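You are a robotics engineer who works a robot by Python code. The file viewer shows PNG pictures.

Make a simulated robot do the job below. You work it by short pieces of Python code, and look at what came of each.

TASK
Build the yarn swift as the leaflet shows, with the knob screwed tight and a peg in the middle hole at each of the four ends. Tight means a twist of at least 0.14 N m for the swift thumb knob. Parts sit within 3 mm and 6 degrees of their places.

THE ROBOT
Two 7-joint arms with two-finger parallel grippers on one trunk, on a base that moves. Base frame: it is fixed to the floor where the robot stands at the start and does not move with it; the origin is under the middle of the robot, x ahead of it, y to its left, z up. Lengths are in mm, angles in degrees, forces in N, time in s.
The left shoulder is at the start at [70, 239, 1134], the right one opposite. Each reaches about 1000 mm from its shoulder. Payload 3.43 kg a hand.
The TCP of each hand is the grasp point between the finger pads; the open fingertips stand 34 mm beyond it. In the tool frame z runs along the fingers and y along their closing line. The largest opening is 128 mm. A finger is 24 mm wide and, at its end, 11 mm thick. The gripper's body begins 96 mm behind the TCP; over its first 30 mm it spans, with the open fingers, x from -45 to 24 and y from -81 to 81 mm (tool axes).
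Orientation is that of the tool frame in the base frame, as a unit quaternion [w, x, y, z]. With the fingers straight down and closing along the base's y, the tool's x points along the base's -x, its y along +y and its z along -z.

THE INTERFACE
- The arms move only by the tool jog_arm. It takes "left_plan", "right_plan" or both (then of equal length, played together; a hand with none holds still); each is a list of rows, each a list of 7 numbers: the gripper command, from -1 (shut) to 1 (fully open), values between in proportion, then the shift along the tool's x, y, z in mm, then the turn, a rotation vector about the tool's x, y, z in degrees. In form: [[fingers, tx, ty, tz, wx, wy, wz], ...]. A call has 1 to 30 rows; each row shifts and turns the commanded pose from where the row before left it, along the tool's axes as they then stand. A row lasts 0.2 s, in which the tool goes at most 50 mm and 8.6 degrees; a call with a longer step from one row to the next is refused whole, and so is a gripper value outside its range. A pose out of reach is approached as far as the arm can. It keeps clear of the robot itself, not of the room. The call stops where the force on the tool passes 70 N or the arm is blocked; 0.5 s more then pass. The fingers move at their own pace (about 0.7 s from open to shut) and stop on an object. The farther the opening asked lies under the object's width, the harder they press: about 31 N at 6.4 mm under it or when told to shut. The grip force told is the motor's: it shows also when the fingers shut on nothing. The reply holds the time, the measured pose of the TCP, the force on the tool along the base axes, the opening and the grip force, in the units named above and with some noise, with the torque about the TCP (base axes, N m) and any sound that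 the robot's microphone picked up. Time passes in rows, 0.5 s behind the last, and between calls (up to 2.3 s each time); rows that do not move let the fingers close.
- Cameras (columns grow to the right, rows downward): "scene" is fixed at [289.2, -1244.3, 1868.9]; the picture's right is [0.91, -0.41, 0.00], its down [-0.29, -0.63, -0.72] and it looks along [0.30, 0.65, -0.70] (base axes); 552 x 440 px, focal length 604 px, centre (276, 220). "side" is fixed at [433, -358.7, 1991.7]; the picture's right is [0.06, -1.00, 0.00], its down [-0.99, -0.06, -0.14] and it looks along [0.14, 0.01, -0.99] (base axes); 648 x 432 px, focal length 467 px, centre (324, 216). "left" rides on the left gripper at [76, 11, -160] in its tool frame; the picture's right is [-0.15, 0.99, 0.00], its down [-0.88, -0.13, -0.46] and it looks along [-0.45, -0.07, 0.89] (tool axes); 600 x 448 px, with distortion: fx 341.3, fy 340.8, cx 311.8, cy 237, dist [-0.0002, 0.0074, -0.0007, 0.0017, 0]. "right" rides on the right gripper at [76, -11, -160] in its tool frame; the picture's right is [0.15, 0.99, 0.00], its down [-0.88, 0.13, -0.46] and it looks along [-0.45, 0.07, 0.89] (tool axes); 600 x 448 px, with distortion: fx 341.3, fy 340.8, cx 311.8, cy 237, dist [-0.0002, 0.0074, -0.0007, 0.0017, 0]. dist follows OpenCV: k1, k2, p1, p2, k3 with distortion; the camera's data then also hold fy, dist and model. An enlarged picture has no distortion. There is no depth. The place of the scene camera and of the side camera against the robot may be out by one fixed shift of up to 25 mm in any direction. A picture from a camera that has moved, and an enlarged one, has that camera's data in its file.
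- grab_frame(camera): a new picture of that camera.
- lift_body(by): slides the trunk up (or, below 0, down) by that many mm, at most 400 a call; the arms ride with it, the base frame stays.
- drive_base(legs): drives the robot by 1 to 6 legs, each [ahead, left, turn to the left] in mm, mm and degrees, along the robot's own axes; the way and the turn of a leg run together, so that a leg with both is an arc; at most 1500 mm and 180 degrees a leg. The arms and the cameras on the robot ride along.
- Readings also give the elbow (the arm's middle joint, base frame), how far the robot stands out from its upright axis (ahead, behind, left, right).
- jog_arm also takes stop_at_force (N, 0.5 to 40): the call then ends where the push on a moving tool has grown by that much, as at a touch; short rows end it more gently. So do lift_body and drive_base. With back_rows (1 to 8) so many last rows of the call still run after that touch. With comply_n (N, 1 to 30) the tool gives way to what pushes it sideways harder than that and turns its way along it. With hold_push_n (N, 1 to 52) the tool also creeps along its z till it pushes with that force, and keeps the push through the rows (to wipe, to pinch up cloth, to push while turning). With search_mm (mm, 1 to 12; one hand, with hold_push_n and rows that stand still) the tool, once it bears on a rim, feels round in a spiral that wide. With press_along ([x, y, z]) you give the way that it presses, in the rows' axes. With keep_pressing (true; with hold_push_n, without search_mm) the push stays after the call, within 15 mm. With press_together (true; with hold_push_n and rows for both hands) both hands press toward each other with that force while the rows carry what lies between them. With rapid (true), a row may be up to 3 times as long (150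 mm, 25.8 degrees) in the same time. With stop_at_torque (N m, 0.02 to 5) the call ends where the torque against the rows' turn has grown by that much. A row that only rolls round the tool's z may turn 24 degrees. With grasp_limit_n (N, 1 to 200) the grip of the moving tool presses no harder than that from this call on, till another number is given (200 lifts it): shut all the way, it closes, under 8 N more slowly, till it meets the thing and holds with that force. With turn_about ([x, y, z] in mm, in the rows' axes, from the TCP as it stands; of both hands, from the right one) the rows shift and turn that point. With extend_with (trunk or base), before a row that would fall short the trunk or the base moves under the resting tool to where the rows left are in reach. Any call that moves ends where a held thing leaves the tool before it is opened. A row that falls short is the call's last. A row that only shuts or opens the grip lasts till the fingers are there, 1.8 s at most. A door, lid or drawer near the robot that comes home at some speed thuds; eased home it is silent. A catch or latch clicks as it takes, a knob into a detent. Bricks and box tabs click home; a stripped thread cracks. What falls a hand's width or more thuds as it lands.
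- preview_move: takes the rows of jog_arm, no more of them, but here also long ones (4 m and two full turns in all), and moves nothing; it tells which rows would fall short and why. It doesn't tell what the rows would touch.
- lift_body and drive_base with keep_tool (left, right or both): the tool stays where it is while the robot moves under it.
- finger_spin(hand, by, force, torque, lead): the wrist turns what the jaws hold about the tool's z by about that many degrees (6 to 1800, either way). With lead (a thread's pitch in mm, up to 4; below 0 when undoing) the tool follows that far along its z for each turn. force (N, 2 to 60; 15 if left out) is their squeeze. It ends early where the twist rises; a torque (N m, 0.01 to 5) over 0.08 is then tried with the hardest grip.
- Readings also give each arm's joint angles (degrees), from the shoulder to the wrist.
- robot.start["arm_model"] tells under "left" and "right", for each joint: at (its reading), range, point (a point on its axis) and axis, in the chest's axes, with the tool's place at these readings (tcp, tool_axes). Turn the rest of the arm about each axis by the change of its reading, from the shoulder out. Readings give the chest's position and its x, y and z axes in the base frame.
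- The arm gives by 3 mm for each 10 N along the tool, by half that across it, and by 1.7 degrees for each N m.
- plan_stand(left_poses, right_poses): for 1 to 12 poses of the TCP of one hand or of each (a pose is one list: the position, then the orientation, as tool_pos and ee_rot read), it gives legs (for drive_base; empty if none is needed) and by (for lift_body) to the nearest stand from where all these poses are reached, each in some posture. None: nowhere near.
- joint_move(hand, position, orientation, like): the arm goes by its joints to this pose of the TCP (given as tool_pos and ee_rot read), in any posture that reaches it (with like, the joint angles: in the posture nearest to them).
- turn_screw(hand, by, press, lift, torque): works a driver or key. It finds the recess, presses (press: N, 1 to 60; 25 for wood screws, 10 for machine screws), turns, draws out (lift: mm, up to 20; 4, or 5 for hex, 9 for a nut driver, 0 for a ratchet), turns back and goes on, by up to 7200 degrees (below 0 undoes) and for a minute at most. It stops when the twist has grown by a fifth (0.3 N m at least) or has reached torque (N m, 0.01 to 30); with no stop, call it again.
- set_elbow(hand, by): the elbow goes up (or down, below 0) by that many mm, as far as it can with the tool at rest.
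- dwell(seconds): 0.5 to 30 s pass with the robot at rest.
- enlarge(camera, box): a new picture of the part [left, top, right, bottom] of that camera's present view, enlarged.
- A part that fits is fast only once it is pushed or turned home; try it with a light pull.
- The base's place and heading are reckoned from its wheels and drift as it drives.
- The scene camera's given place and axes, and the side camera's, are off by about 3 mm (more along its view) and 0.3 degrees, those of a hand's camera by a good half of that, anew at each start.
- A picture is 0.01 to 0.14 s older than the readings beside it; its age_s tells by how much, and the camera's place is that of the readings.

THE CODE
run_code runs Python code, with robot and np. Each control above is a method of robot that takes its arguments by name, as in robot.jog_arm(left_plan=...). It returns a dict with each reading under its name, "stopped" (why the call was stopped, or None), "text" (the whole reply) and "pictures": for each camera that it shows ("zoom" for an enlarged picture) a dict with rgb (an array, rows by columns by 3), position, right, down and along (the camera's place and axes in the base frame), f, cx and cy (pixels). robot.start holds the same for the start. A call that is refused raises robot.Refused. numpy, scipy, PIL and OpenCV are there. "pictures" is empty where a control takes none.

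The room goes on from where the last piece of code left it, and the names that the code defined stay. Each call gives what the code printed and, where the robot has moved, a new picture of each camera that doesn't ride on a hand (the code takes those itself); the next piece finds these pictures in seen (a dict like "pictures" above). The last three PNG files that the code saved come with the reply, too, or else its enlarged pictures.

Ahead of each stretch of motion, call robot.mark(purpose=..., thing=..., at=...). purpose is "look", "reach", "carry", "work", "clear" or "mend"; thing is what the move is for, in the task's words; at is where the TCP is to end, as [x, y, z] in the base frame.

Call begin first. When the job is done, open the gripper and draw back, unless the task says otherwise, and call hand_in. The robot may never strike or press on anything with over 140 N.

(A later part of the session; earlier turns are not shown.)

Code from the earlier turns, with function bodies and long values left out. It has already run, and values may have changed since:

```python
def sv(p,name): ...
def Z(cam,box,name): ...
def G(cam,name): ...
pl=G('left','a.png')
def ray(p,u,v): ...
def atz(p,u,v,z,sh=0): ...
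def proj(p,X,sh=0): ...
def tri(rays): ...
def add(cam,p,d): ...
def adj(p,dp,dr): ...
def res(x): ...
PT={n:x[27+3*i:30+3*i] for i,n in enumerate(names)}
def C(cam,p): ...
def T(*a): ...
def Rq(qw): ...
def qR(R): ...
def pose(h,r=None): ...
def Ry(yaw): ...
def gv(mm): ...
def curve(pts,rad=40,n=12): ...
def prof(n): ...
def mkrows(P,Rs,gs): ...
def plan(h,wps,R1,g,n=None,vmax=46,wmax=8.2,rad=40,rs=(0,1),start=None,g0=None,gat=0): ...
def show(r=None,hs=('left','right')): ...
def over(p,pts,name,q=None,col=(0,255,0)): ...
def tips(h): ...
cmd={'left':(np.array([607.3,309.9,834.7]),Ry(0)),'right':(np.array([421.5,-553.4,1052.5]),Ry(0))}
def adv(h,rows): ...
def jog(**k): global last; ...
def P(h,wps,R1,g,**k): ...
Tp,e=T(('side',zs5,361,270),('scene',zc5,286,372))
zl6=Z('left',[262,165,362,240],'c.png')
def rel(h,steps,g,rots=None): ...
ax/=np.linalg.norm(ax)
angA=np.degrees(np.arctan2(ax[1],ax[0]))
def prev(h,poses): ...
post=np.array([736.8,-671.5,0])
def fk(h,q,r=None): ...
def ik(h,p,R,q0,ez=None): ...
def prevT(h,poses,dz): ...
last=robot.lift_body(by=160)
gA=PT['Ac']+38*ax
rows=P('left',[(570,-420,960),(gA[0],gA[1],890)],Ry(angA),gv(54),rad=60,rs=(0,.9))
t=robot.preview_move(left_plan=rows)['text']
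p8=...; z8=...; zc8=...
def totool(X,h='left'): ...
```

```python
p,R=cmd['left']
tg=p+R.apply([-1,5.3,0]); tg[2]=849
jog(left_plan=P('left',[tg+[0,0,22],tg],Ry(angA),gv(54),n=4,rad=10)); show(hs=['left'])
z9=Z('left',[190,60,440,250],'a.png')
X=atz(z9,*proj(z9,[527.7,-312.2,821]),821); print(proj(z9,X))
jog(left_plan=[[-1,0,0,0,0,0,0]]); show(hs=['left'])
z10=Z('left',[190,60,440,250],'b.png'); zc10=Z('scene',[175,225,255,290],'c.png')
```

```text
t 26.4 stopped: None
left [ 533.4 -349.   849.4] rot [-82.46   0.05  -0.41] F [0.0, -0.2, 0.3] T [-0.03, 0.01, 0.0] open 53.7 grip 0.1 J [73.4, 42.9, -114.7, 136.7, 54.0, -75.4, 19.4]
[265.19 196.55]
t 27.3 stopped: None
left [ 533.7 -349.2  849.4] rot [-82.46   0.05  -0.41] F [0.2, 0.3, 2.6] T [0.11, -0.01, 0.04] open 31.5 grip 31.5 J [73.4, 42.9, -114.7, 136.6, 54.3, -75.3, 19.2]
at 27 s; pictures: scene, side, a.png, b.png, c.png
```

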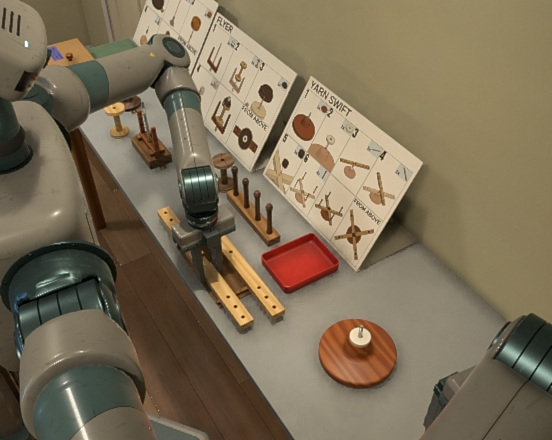

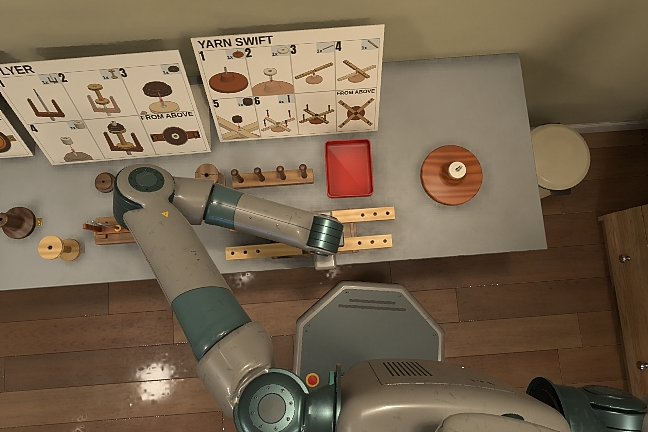

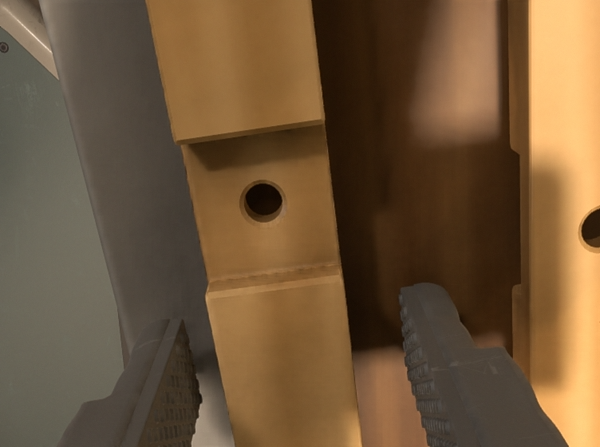

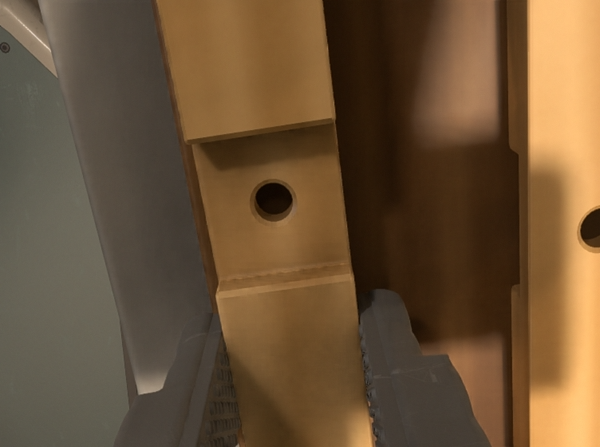

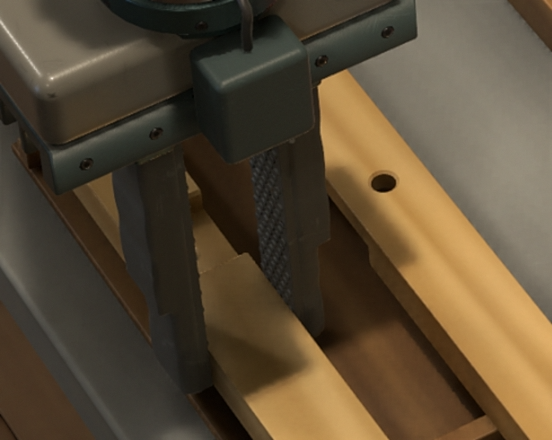

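```python
p,R=cmd['left']
rows=P('left',[(p[0],p[1],895),(600,-470,965),(716,-713.7,957)],Ry(angA),-1,rad=30,vmax=42)
t=robot.preview_move(left_plan=rows)['text']; print(len(rows),t)
if t.startswith('every'):
    robot.mark(purpose='carry',thing='lower arm',at=[743.7,-710,905])
    jog(left_plan=rows); show(hs=['left'])
    z11=Z('left',[190,60,440,250],'a.png'); zc11=Z('scene',[320,300,390,356],'b.png'); zs11=Z('side',[430,152,490,192],'c.png')
```

```text
14 every row is in reach
t 30.7 stopped: None
left [ 713.7 -710.1  957.8] rot [-82.46  -0.1   -0.24] F [0.6, 0.7, -2.1] T [-0.1, -0.03, 0.05] open 31.5 grip 31.0 J [84.5, -6.3, -98.4, 81.3, 85.4, -81.2, 6.6]
at 31 s; pictures: scene, side, a.png, b.png, c.png
```

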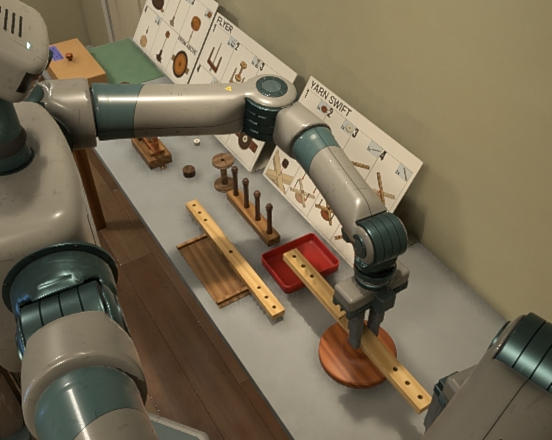

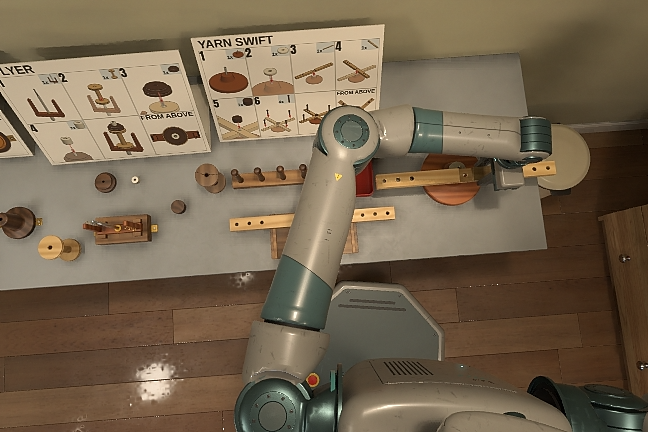

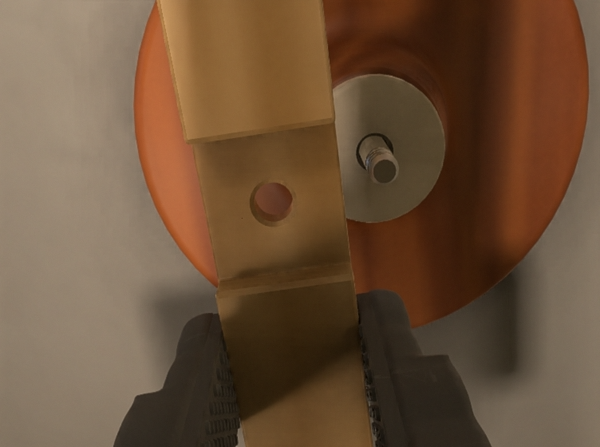

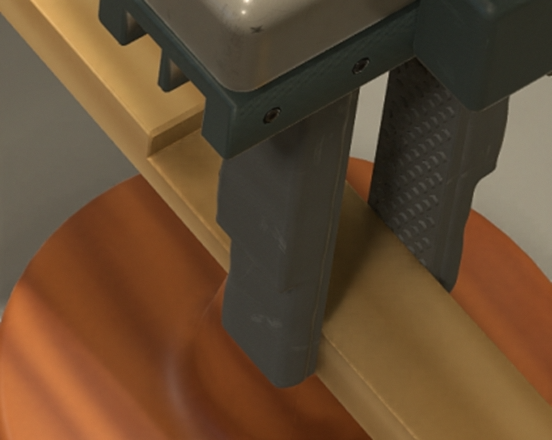

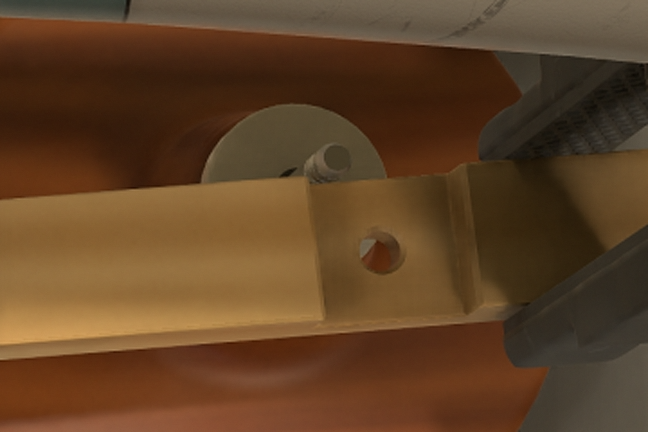

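```python
def blob(p,uv,r=9):
    a=np.asarray(p['rgb']).astype(float).sum(2); u,v=uv
    for _ in range(3):
        yy,xx=np.mgrid[0:a.shape[0],0:a.shape[1]]; d=np.hypot(xx-u,yy-v); m=d<r
        bg=np.median(a[(d>r)&(d<r+3)]); w=np.clip(bg*.85-a,0,bg*.2)*m
        u,v=(w*xx).sum()/w.sum(),(w*yy).sum()/w.sum()
    return round(u,1),round(v,1)
zs12=Z('side',[370,115,565,245],'a.png'); zc12=Z('scene',[270,245,445,415],'b.png')
for z in (928,929.5,931):
    h1=atz(C('side',zs11),382,253,z); t1=atz(C('side',zs11),335.5,158,902)
    h2=atz(z11,272,203.5,z); t2=atz(z11,385,171.5,902)
    print(z,h1,t1-h1,t2-h2)
```

```text
928 [ 708.94 -673.44  928.  ] [ 27.86   3.08 -26.  ] [ 29.06   2.13 -26.  ]
929.5 [ 708.56 -672.99  929.5 ] [ 28.24   2.64 -27.5 ] [ 29.02   1.8  -27.5 ]
931 [ 708.18 -672.55  931.  ] [ 28.62   2.2  -29.  ] [ 28.98   1.47 -29.  ]
at 31 s; pictures: a.png, b.png
```

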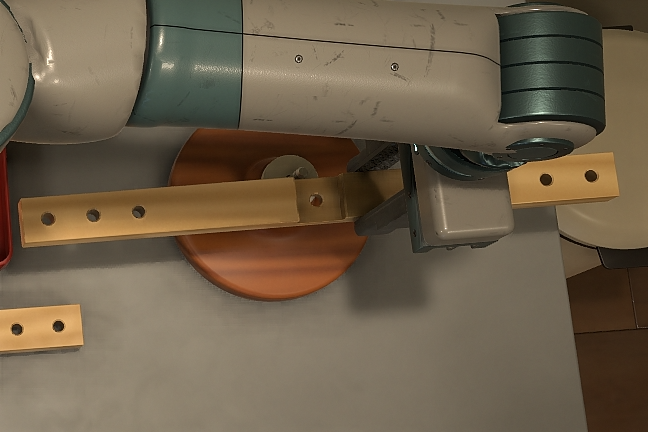

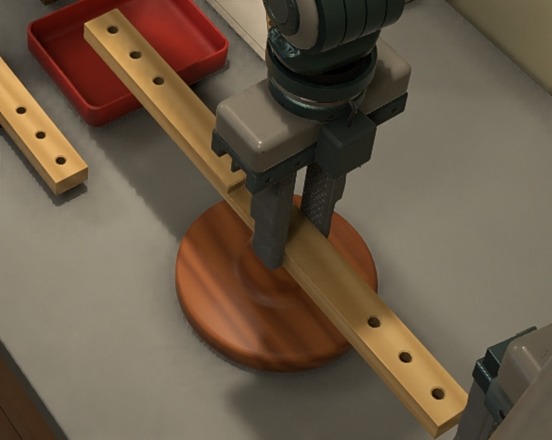

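```python
E={}
for n,a,b in [('1',(48,219),(112,30)),('2',(93,215),(135,55)),('5',(546,179),(405,357)),('6',(591,176),(438,394))]:
    X,e=T(('side',zs12,*a),('scene',zc12,*b)); E[n]=X; print(n,X,e)
print((E['1']+E['6']+E['2']+E['5'])/4, np.degrees(np.arcsin((E['6']-E['1'])[2]/384)), np.linalg.norm(E['6']-E['1']))
```

```text
1 [ 681.16 -481.23  941.41] [0.18, 0.18]
2 [ 686.1  -512.75  940.96] [0.06, 0.06]
5 [ 730.71 -830.67  940.61] [0.26, 0.26]
6 [ 735.15 -862.71  940.06] [0.02, 0.02]
[ 708.28 -671.84  940.76] -0.20113505050765593 385.28456614133387
at 31 s; pictures: none, as the robot has not moved
```

```python
jog(left_plan=rel('left',[(10,0.6,-3),(13,0.8,-6),(5.7,0.3,-6),(0,0,-2.5)],-1)); show(hs=['left'])
z13=Z('left',[262,105,352,172],'a.png'); zs13=Z('side',[436,152,481,182],'c.png')
```

```text
t 32.7 stopped: None
left [ 745.5 -709.7  941.4] rot [-82.46  -0.1   -0.24] F [2.0, -0.3, -1.3] T [-0.06, 0.01, -0.01] open 31.5 grip 31.0 J [82.9, -7.0, -98.6, 74.4, 84.9, -80.3, 0.7]
at 33 s; pictures: scene, side, a.png, c.png
```

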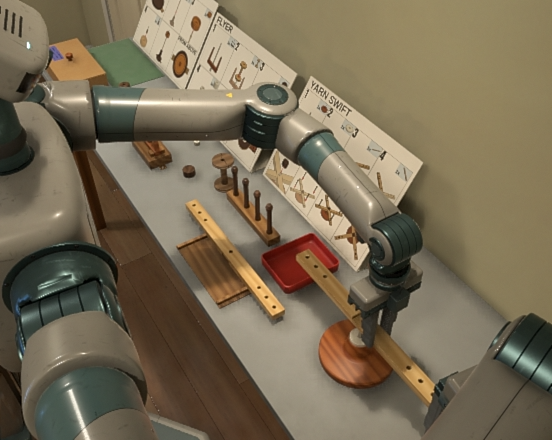

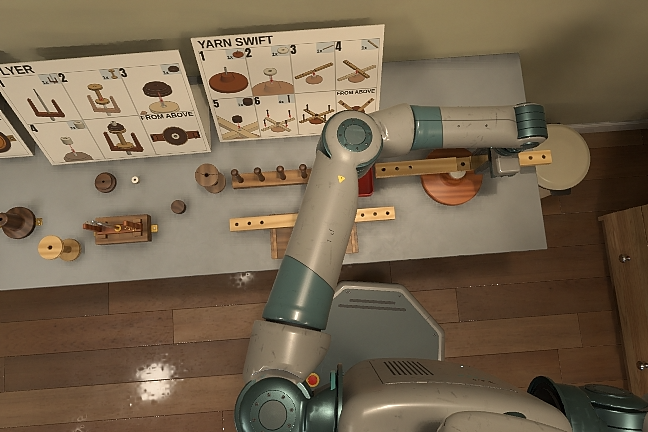

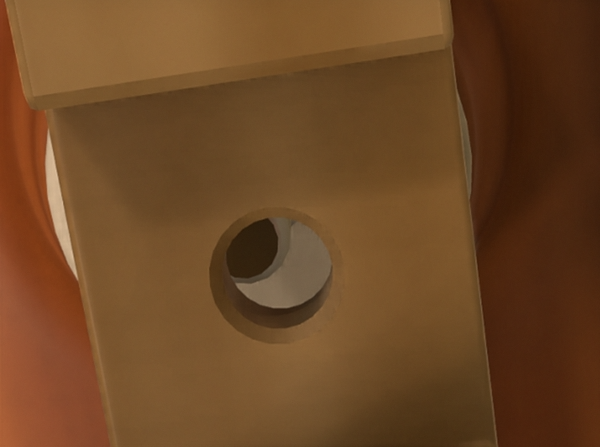

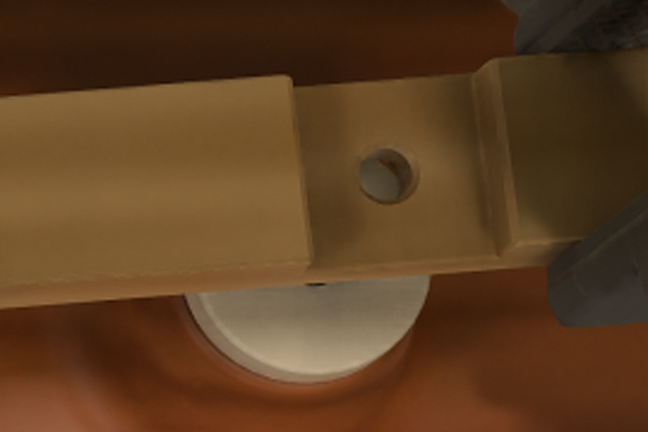

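```python
for z in (914,915.4,917):
    h1=atz(C('side',zs13),390,175,z)
    h2=atz(z13,276,275,z); t2=atz(z13,242,243,902)
    print(z,Tp-h1,t2-h2)
print(last['text'])
```

```text
914 [ -3.29   1.25 -12.01] [ -3.12   0.12 -12.  ]
915.4 [ -2.9    0.85 -13.41] [ -3.16  -0.19 -13.4 ]
917 [ -2.45   0.38 -15.01] [ -3.19  -0.54 -15.  ]
t: 32.7
left_tool_pos: [745.5, -709.7, 941.4]
left_ee_rot: [0.002, 0.659, 0.752, -0.001]
left_force: [2.0, -0.3, -1.3]
left_ft_torque: [-0.06, 0.01, -0.01]
left_opening: 31.5
left_grasp_force: 31.0
left_joint angles: [82.9, -7.0, -98.6, 74.4, 84.9, -80.3, 0.7]
left_elbow: [667.5, -381.8, 1235.7]
right_tool_pos: [593.1, -1087.9, 1211.6]
right_ee_rot: [-0.002, 0.005, 1.0, 0.001]
right_force: [0.2, -0.2, -0.6]
right_ft_torque: [-0.01, 0.0, -0.02]
right_opening: 127.8
right_grasp_force: 0.1
right_joint angles: [4.1, 107.7, 5.1, 111.6, 109.8, -91.9, 22.0]
right_elbow: [264.5, -1177.9, 1427.3]
left joints allow a turn about the tool's z of: [170.0, -170.0]
trunk travel left (down, up): [-775.0, 165.0]
robot x, y, heading: [176.7, -530.5, -0.6]
stands out: [636.0, 299.0, 303.0, 731.0]
chest position: [183.5, -534.3, 1294.2]
chest axes: [[0.9999, -0.0103, -0.0035], [0.0104, 0.9999, 0.0027], [0.0035, -0.0028, 1.0]]
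at 33 s; pictures: none, as the robot has not moved
```

```python
goal=pose('left')[0]+[-3.05,0.2,0]
jog(left_plan=rel('left',[(-3,0.3,-1)],-1)); show(hs=['left']); print(goal-pose('left')[0])
z13=Z('left',[262,105,352,172],'a.png'); zs13=Z('side',[436,152,481,182],'c.png')
```

```text
t 33.2 stopped: None
left [ 742.2 -712.   940.2] rot [-82.46  -0.17  -0.15] F [0.2, -0.3, -1.9] T [-0.07, 0.0, -0.02] open 31.5 grip 31.4 J [82.8, -7.1, -98.7, 74.8, 84.7, -80.3, 1.2]
[0.25 2.5  1.2 ]
at 33 s; pictures: scene, side, a.png, c.png
```

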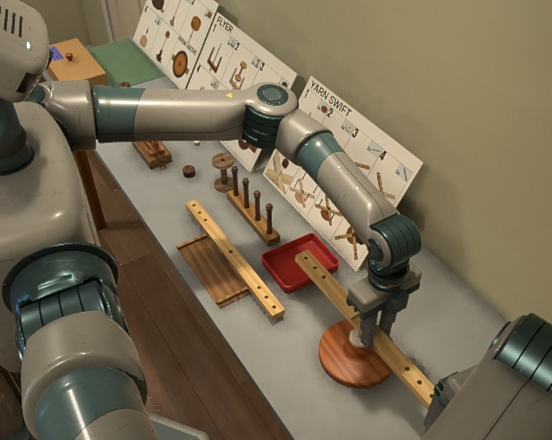

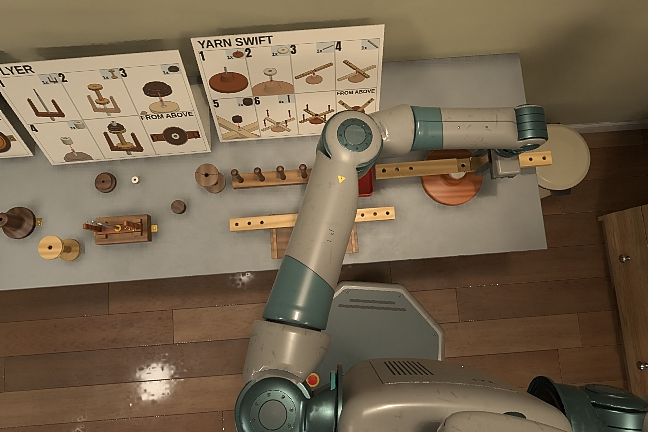

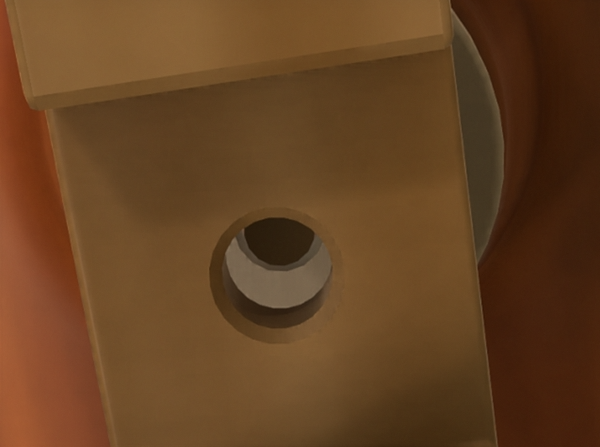

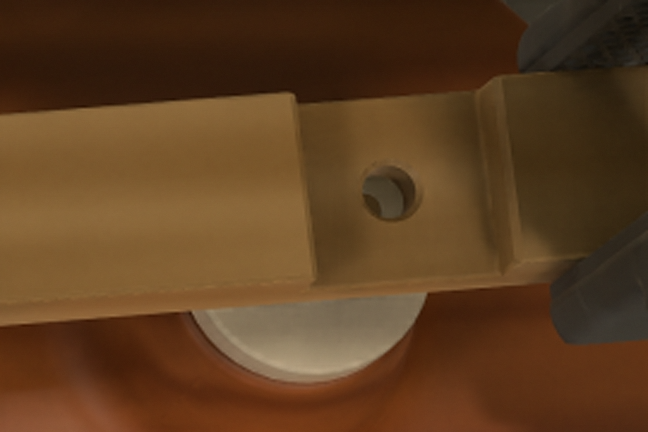

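```python
z=914.3
h1=atz(C('side',zs13),393,191.5,z)
h2=atz(z13,276,275,z); t2=atz(z13,279,230,902)
print(Tp-h1,t2-h2, z13['position'])
r=robot.grab_frame(camera='left'); print(r['text'], r.keys())
d=((Tp-h1)+(t2-h2))/2
r=jog(left_plan=rel('left',[(d[0],d[1],-1)]+[(0,0,-3)]*3+[(0,0,-5)]*4+[(0,0,-2.5)]*4,-1),stop_at_force=5); show(hs=['left'])
z14=Z('left',[190,60,440,250],'a.png'); zc14=Z('scene',[325,310,395,366],'b.png')
```

```text
[ -0.4    1.71 -12.31] [  0.05   1.13 -12.3 ] [ 742.6 -635.1 1101.4]
taken dict_keys(['stopped', 'text', 'taken', 'pictures'])
t 36.4 stopped: stopped in row 12 (left hand): the force on the tool changed by as much as was asked; the commanded pose now lies on the row's line, as far along as the tool got
left [ 742.1 -709.6  904.8] rot [-82.46  -0.18  -0.31] F [1.2, -2.1, -1.6] T [-0.13, -0.04, -0.02] open 31.5 grip 30.6 J [80.3, -7.3, -101.0, 73.3, 83.1, -77.5, 0.6]
at 36 s; pictures: scene, side, a.png, b.png
```

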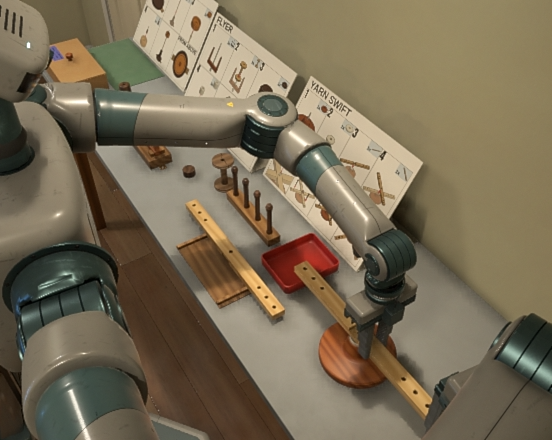

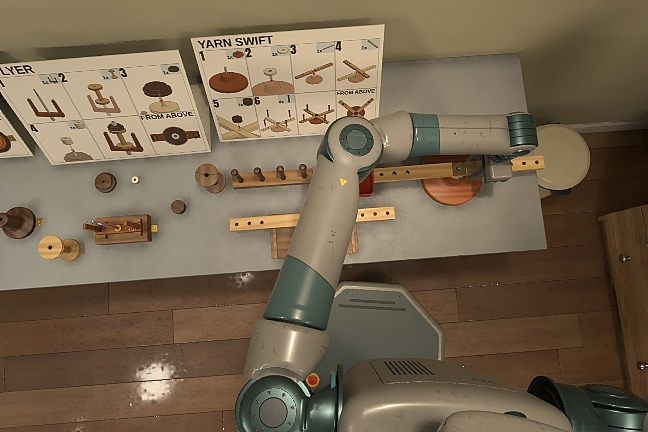

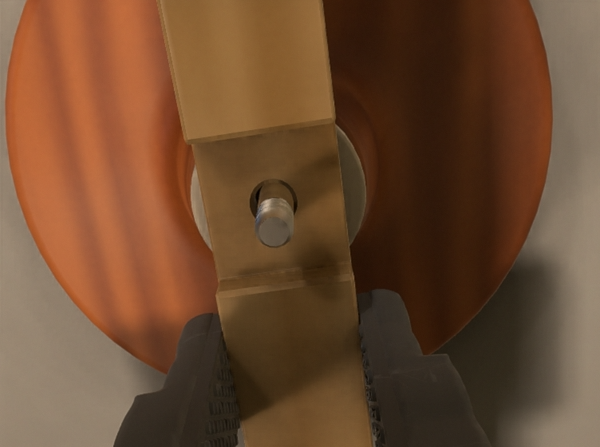

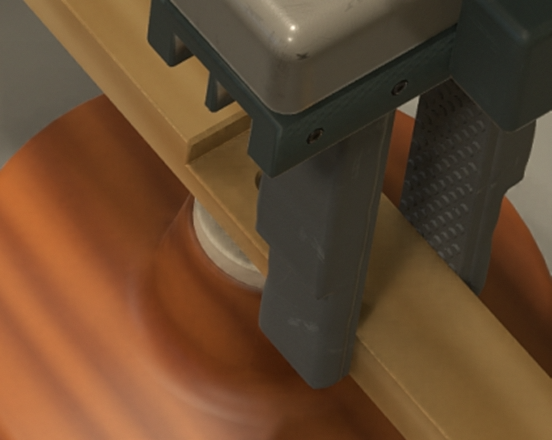

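```python
robot.mark(purpose='clear',thing='lower arm',at=[742,-710,960])
jog(left_plan=[[gv(54),0,0,0,0,0,0]])
p,R=cmd['left']
rows=P('left',[(p[0],p[1],975),(607.3,-354.5,935),(607.3,-354.5,849)],Ry(angA),gv(54),rad=35)
t=robot.preview_move(left_plan=rows)['text']; print(len(rows),t)
if t.startswith('every'):
    robot.mark(purpose='reach',thing='upper arm',at=[607.3,-354.5,849])
    jog(left_plan=rows); show(hs=['left'])
    z15=Z('left',[190,60,440,250],'c.png')
    zs15=Z('side',[360,115,555,245],'a.png'); zc15=Z('scene',[280,250,455,420],'b.png')
```

```text
14 every row is in reach
t 40.7 stopped: None
left [ 604.8 -354.3  849. ] rot [-81.97   0.09   0.08] F [0.4, -0.7, 0.0] T [0.02, 0.03, 0.0] open 54.3 grip 0.0 J [75.8, 41.3, -111.2, 126.1, 62.2, -72.7, 9.7]
at 41 s; pictures: scene, side, c.png, a.png, b.png
```

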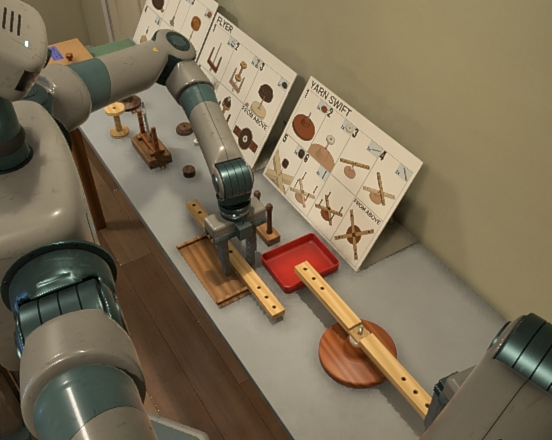

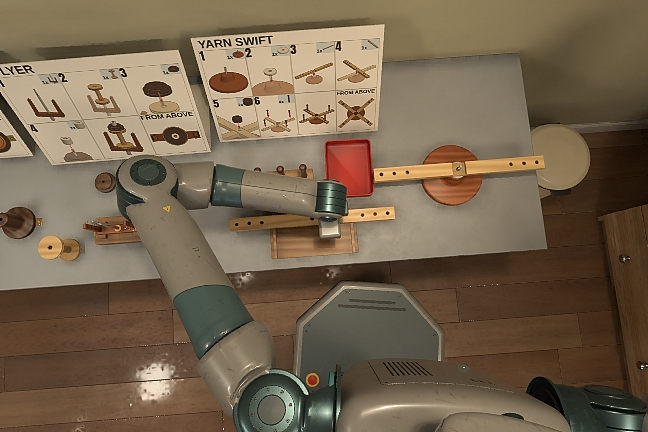

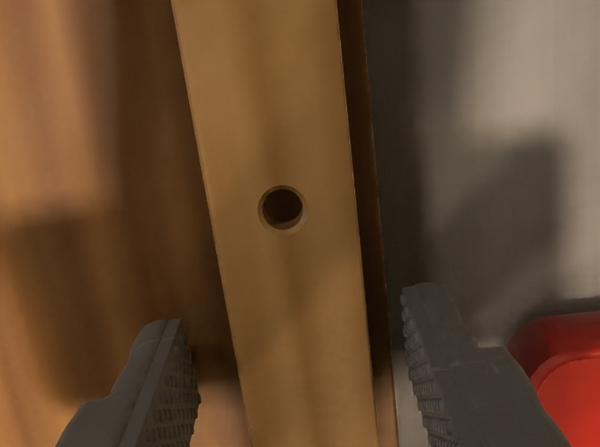

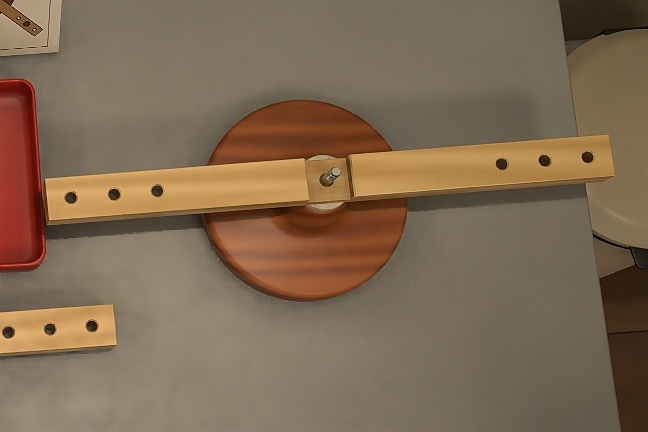

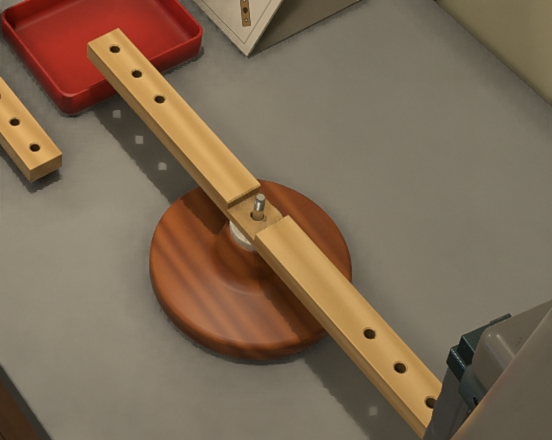

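```python
LA={}
for n,a,b in [('1',(70.5,197.5),(114.5,49)),('2',(114,194),(137,74)),('3',(157,191),(159.5,99)),('4',(501,164),(369.5,334)),('5',(544.5,160.5),(400,368))]:
    X,e=T(('side',zs15,*blob(zs15,a)),('scene',zc15,*blob(zc15,b,8))); LA[n]=X; print(n,X,e)
d=LA['5']-LA['1']; angL=np.degrees(np.arctan2(d[1],d[0])); print(angL,(LA['2']+LA['5'])/2)
print(totool(atz(z15,283,209.5,830)))
jog(left_plan=[[-1,0,0,0,0,0,0]]); show(hs=['left'])
z16=Z('left',[190,60,440,250],'c.png')
```

```text
1 [ 709.59 -479.2   886.69] [0.21, 0.21]
2 [ 714.   -511.    886.74] [0.15, 0.15]
3 [ 718.64 -542.62  886.47] [0.17, 0.17]
4 [ 753.81 -796.94  887.1 ] [0.15, 0.15]
5 [ 758.32 -828.76  886.97] [0.15, 0.15]
-82.0633406205207 [ 736.16 -669.88  886.86]
[36.16  4.11 19.05]
t 41.3 stopped: None
left [ 604.9 -354.7  848.6] rot [-82.13   0.17   0.15] F [-0.8, 0.7, 0.4] T [-0.14, -0.03, -0.01] open 31.6 grip 31.3 J [75.8, 41.2, -111.2, 126.0, 62.3, -72.7, 9.7]
at 41 s; pictures: scene, side, c.png
```

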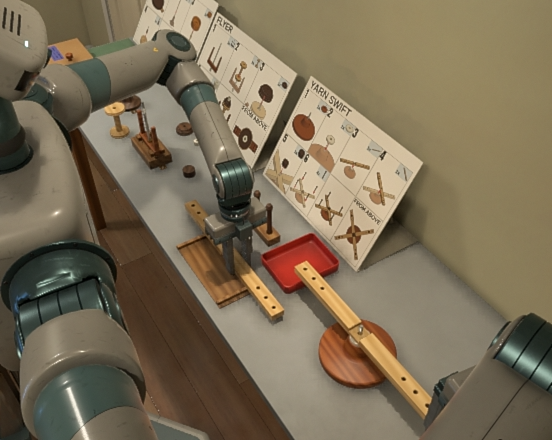

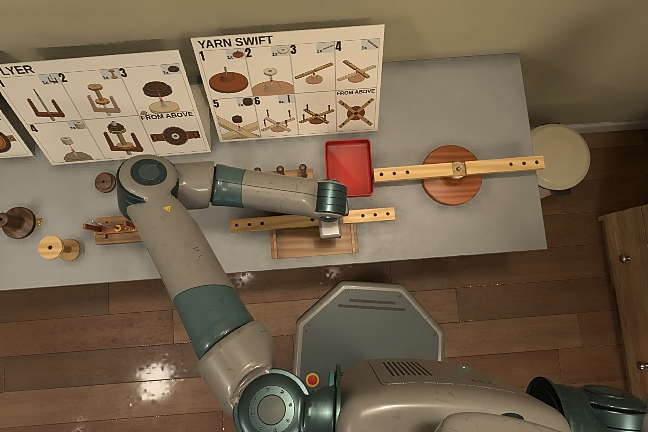

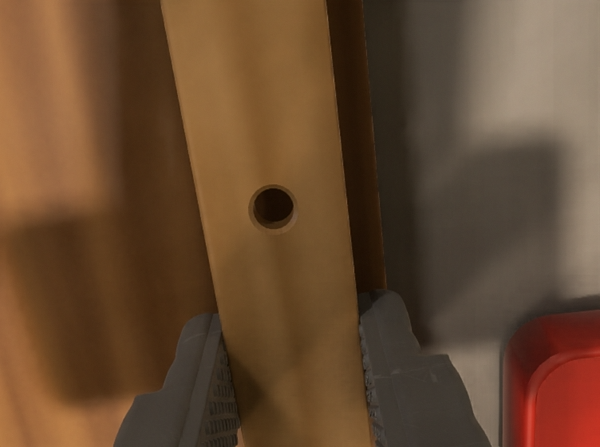

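```python
p,R=cmd['left']
rows=P('left',[(p[0],p[1],975),(770.2,-639.7,958)],Ry(angL+90),-1,rad=45,vmax=42,wmax=7,rs=(.15,1))
t=robot.preview_move(left_plan=rows)['text']; print(len(rows),t)
if t.startswith('every'):
    robot.mark(purpose='carry',thing='upper arm',at=[774,-667.4,905])
    jog(left_plan=rows); show(hs=['left'])
    p17=G('left','a.png')
    z17=Z('left',[150,60,400,250],'a.png'); zc17=Z('scene',[270,250,455,420],'b.png'); zs17=Z('side',[360,70,555,290],'c.png')
```

```text
18 every row is in reach
t 45.4 stopped: None
left [ 769.  -640.4  958.4] rot [ 7.91 -0.1   0.24] F [-0.7, -0.2, -1.5] T [-0.03, -0.1, -0.01] open 31.6 grip 30.7 J [82.6, 2.0, -95.0, 80.9, 83.2, -83.6, 88.2]
at 45 s; pictures: scene, side, a.png, b.png, c.png
```

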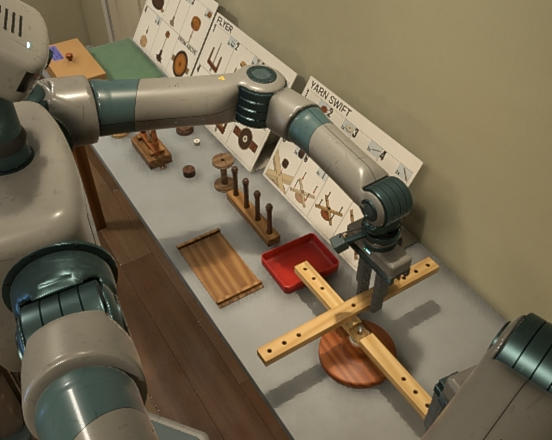

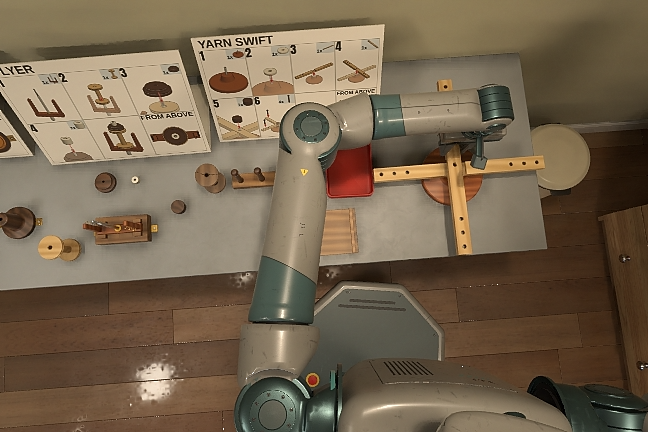

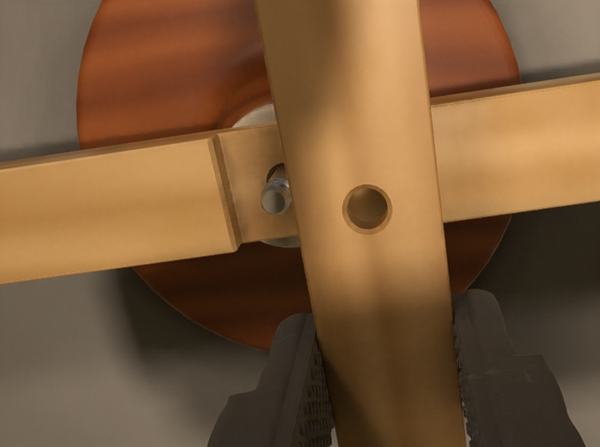

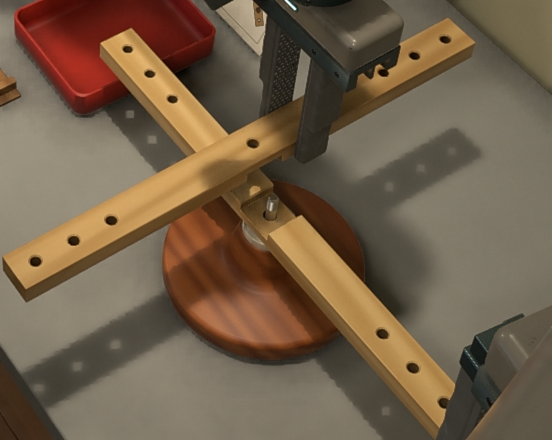

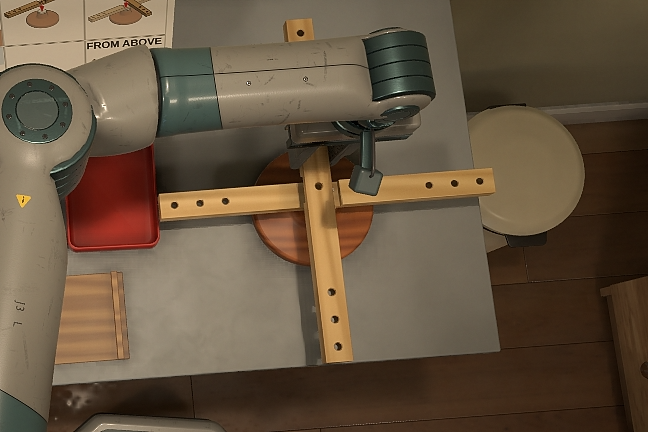

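```python
UB={}
for n,a,b in [('1',(338,346),(36,261)),('2',(335,319),(74,240)),('3',(332,292),(111,220)),('c',(318.5,186),(252,143)),('6',(300,33),(445,39))]:
    X,e=T(('side',zs17,*blob(zs17,a,6)),('scene',zc17,*blob(zc17,b,8))); UB[n]=X; print(n,X,e)
d=UB['6']-UB['1']; print(np.degrees(np.arctan2(d[1],d[0])),np.degrees(np.arcsin(d[2]/384)),Tp-UB['c'])
print(atz(z17,274,201.5,902)-atz(z17,368,209,UB['c'][2]))
print(cmd['left'][0])
```

```text
1 [ 539.36 -670.25  941.11] [0.43, 0.43]
2 [ 571.03 -666.19  941.33] [0.39, 0.39]
3 [ 603.02 -661.75  941.08] [0.46, 0.46]
c [ 730.1  -643.96  941.04] [0.27, 0.27]
6 [ 921.4  -617.9   940.83] [0.04, 0.04]
7.801696676803417 -0.04166300170214768 [  6.54 -26.45 -39.05]
[  6.63 -25.76 -39.04]
[ 770.2 -639.7  958. ]
at 45 s; pictures: none, as the robot has not moved
```

```python
jog(left_plan=rel('left',[(1.7,-7,-4),(3,-12,-8),(1.5,-6,-8),(0.3,-1.2,-4),(0,0,-2)],-1)); show(hs=['left'])
z18=Z('left',[262,105,352,172],'a.png'); zs18=Z('side',[436,152,481,182],'c.png'); zc18=Z('scene',[335,305,385,345],'b.png')
```

```text
t 46.8 stopped: None
left [ 775.7 -666.1  932.3] rot [ 7.8  -0.11  0.01] F [-0.1, 0.2, -1.5] T [0.03, -0.07, -0.04] open 31.6 grip 31.4 J [80.3, -2.1, -95.6, 74.4, 81.7, -82.2, 85.9]
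at 47 s; pictures: scene, side, a.png, c.png, b.png
```

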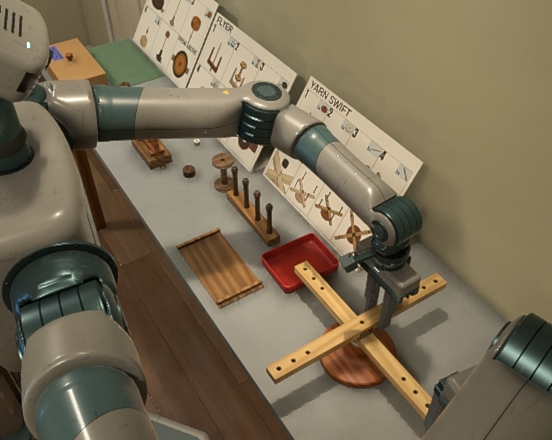

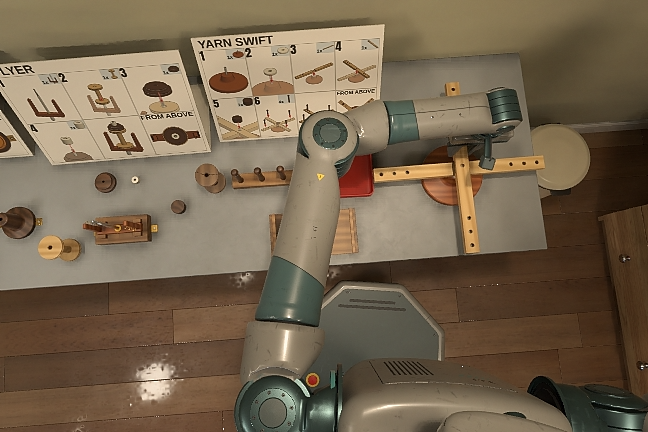

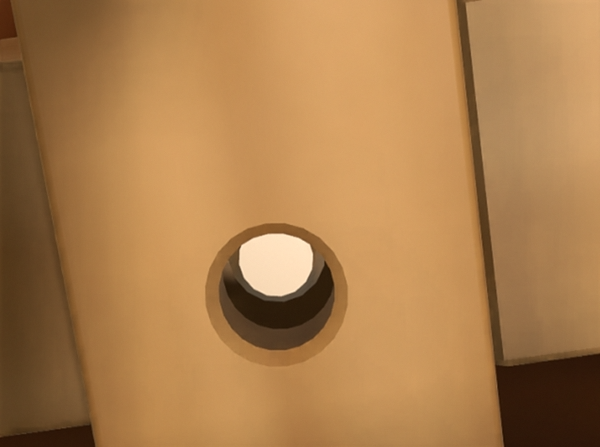

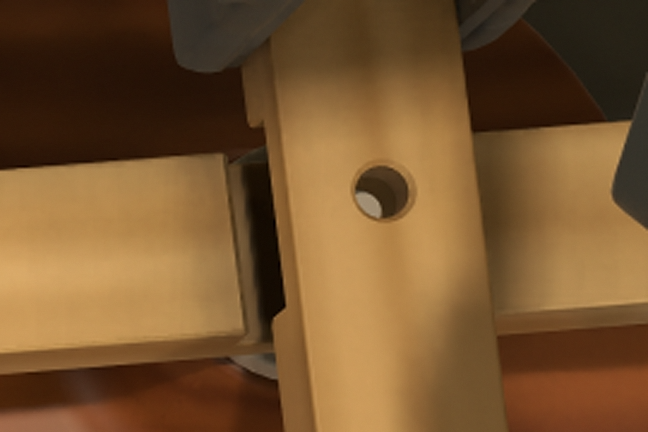

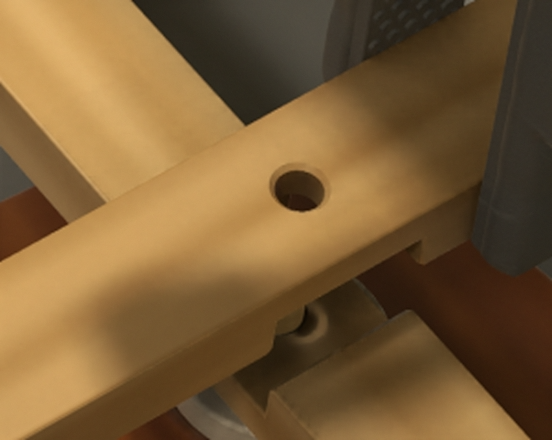

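```python
X,e=T(('side',zs18,384,190),('scene',zc18,299.5,187)); print(X,e,Tp-X)
d2=atz(z18,276,259,902)-atz(z18,277,294.5,X[2]); print(d2)
d=(Tp-X+d2)/2
if np.hypot(d[0],d[1])<2:
    r=jog(left_plan=rel('left',[(d[0],d[1],-1.5)]+[(0,0,-3)]*4+[(0,0,-4)]*3+[(0,0,-2.5)]*3,-1),stop_at_force=6); show(hs=['left'])
    z19=Z('left',[190,60,440,250],'a.png'); zc19=Z('scene',[325,305,395,361],'b.png')
```

```text
[ 736.91 -670.32  915.29] [0.03, 0.03] [ -0.27  -0.09 -13.3 ]
[  0.1   -0.37 -13.29]
t 49.7 stopped: stopped in row 11 (left hand): the force on the tool changed by as much as was asked; the commanded pose now lies on the row's line, as far along as the tool got
left [ 777.1 -667.1  904.4] rot [7.8  0.01 0.11] F [0.8, 1.4, -0.3] T [0.03, 0.06, -0.06] open 31.6 grip 31.2 J [77.8, -2.7, -96.4, 72.2, 79.9, -80.8, 84.7]
at 50 s; pictures: scene, side, a.png, b.png
```

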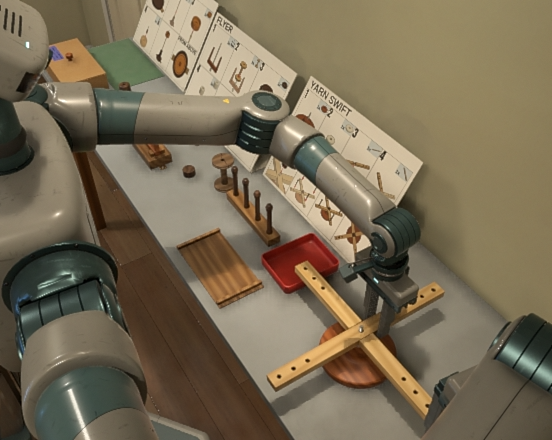

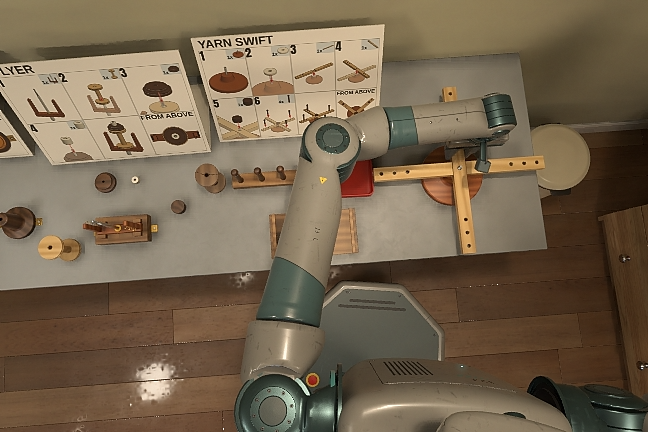

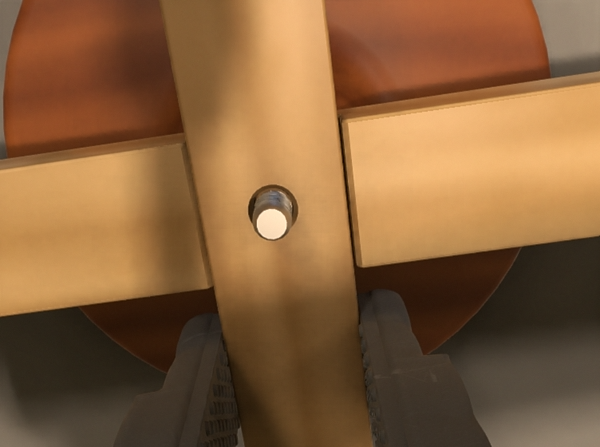

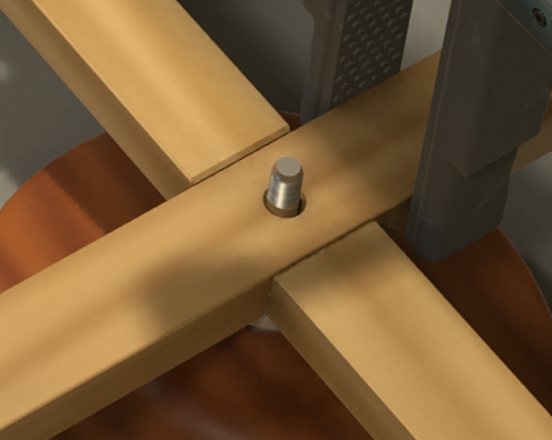

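```python
robot.mark(purpose='clear',thing='upper arm',at=[777,-667,990])
jog(left_plan=[[gv(54),0,0,0,0,0,0]])
p,R=cmd['left']
rows=P('left',[(p[0],p[1],995),(620,25,990),(617,33,885)],Ry(0),gv(54),rad=55)
t=robot.preview_move(left_plan=rows)['text']; print(len(rows),t)
if t.startswith('every'):
    robot.mark(purpose='reach',thing='swift thumb knob',at=[617,33,837])
    jog(left_plan=rows); show(hs=['left'])
    z20=Z('left',[235,130,395,250],'c.png')
    zs20=Z('side',[360,75,555,270],'a.png'); zc20=Z('scene',[165,135,215,185],'b.png')
```

```text
22 every row is in reach
t 55.9 stopped: None
left [613.6  33.2 883.9] rot [ 0.    0.23 -0.  ] F [0.4, 0.4, -0.3] T [0.0, 0.01, -0.01] open 54.6 grip 0.1 J [76.3, 84.5, -103.3, 106.4, 80.6, -64.7, 24.8]
at 56 s; pictures: scene, side, c.png, a.png, b.png
```

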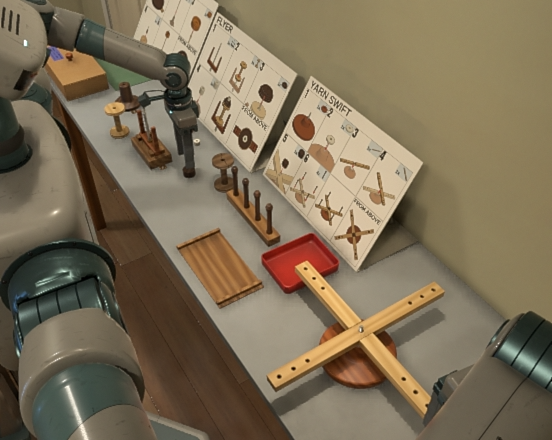

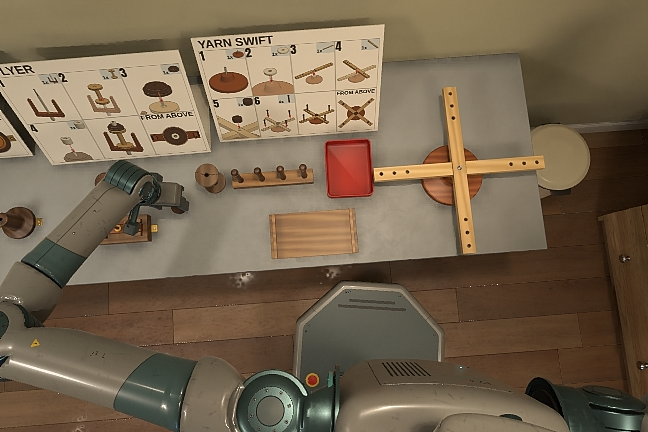

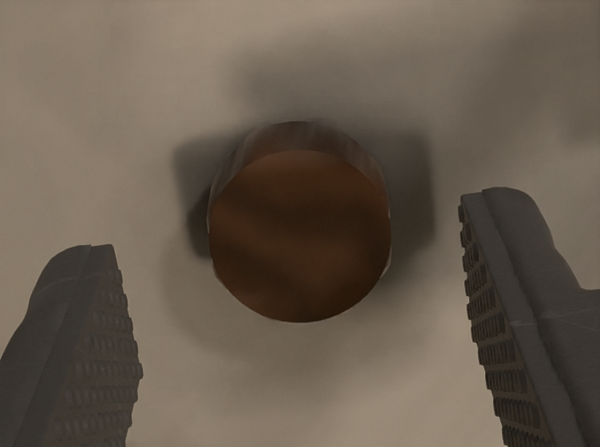

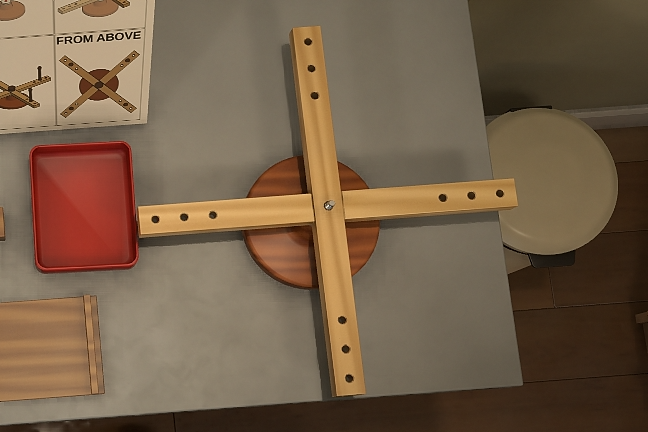

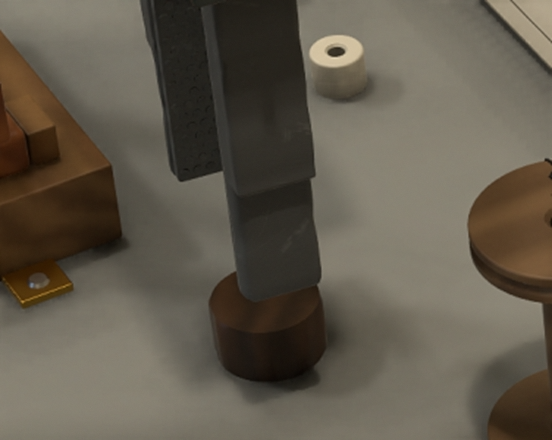

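```python
p0_,R0_=pose('left',robot.start)
def tcam(p):
    q=dict(p); q['position']=np.array([76,11,-160.])
    for k in('right','down','along'): q[k]=CT[k]
    return q
al=np.array([-76,-11,150.]); al/=np.linalg.norm(al); ri=np.array([-11,76,0.]); ri/=np.linalg.norm(ri)
CT=dict(along=al,right=ri,down=np.cross(al,ri))
for k in CT: print(k,np.round(CT[k]*1000,1),np.round(R0_.inv().apply(pl[k])*1000,1),np.round(pose('left')[1].inv().apply(z20[k])*1000,1))
print(totool(z20['position']))
for zt in (63,65.4,68):
    c=atz(tcam(z20),300,236,zt); print(zt,c,np.linalg.norm(atz(tcam(z20),209,236,zt)-atz(tcam(z20),391,236,zt)),np.linalg.norm(atz(tcam(z20),300,150,zt)-atz(tcam(z20),300,322,zt)))
for uv in [(114,245),(143,375),(461,195),(470,335)]: print(atz(tcam(z20),*uv,34))
print('washer',atz(tcam(zl6),311,283.5,27.5))
over(zc20,[np.array(x)-[4.5,-0.5,0] for x in tips('left')]+[[610.8,34.3,818.5]],'b.png',C('scene',zc20))
zs21=Z('side',[150,175,210,220],'a.png'); over(zs21,[np.array(x)-[4.5,-0.5,0] for x in tips('left')]+[[610.8,34.3,818.5]],'a.png',C('side',zs21))
```

```text
along [-451.   -65.3  890.1] [-451.7  -70.1  889.4] [-451.7  -68.5  889.5]
right [-143.2  989.7    0. ] [-148.4  988.9    2.5] [-146.5  989.2    1.8]
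down [-881.  -127.5 -455.7] [-879.7 -130.8 -457.1] [-880.1 -129.5 -456.8]
[  76.04   10.5  -160.5 ]
63 [-3.89  1.61 63.  ] 33.72975026433093 33.64844027948435
65.4 [-4.75  1.51 65.4 ] 34.09276102950758 34.010575959622294
68 [-5.68  1.4  68.  ] 34.48602269178229 34.402889613105074
[  9.29 -27.16  34.  ]
[-14.38 -27.08  34.  ]
[ 9.63 29.08 34.  ]
[-14.9   28.58  34.  ]
washer [-3.02  0.76 27.5 ]
at 56 s; pictures: b.png, a.png
```

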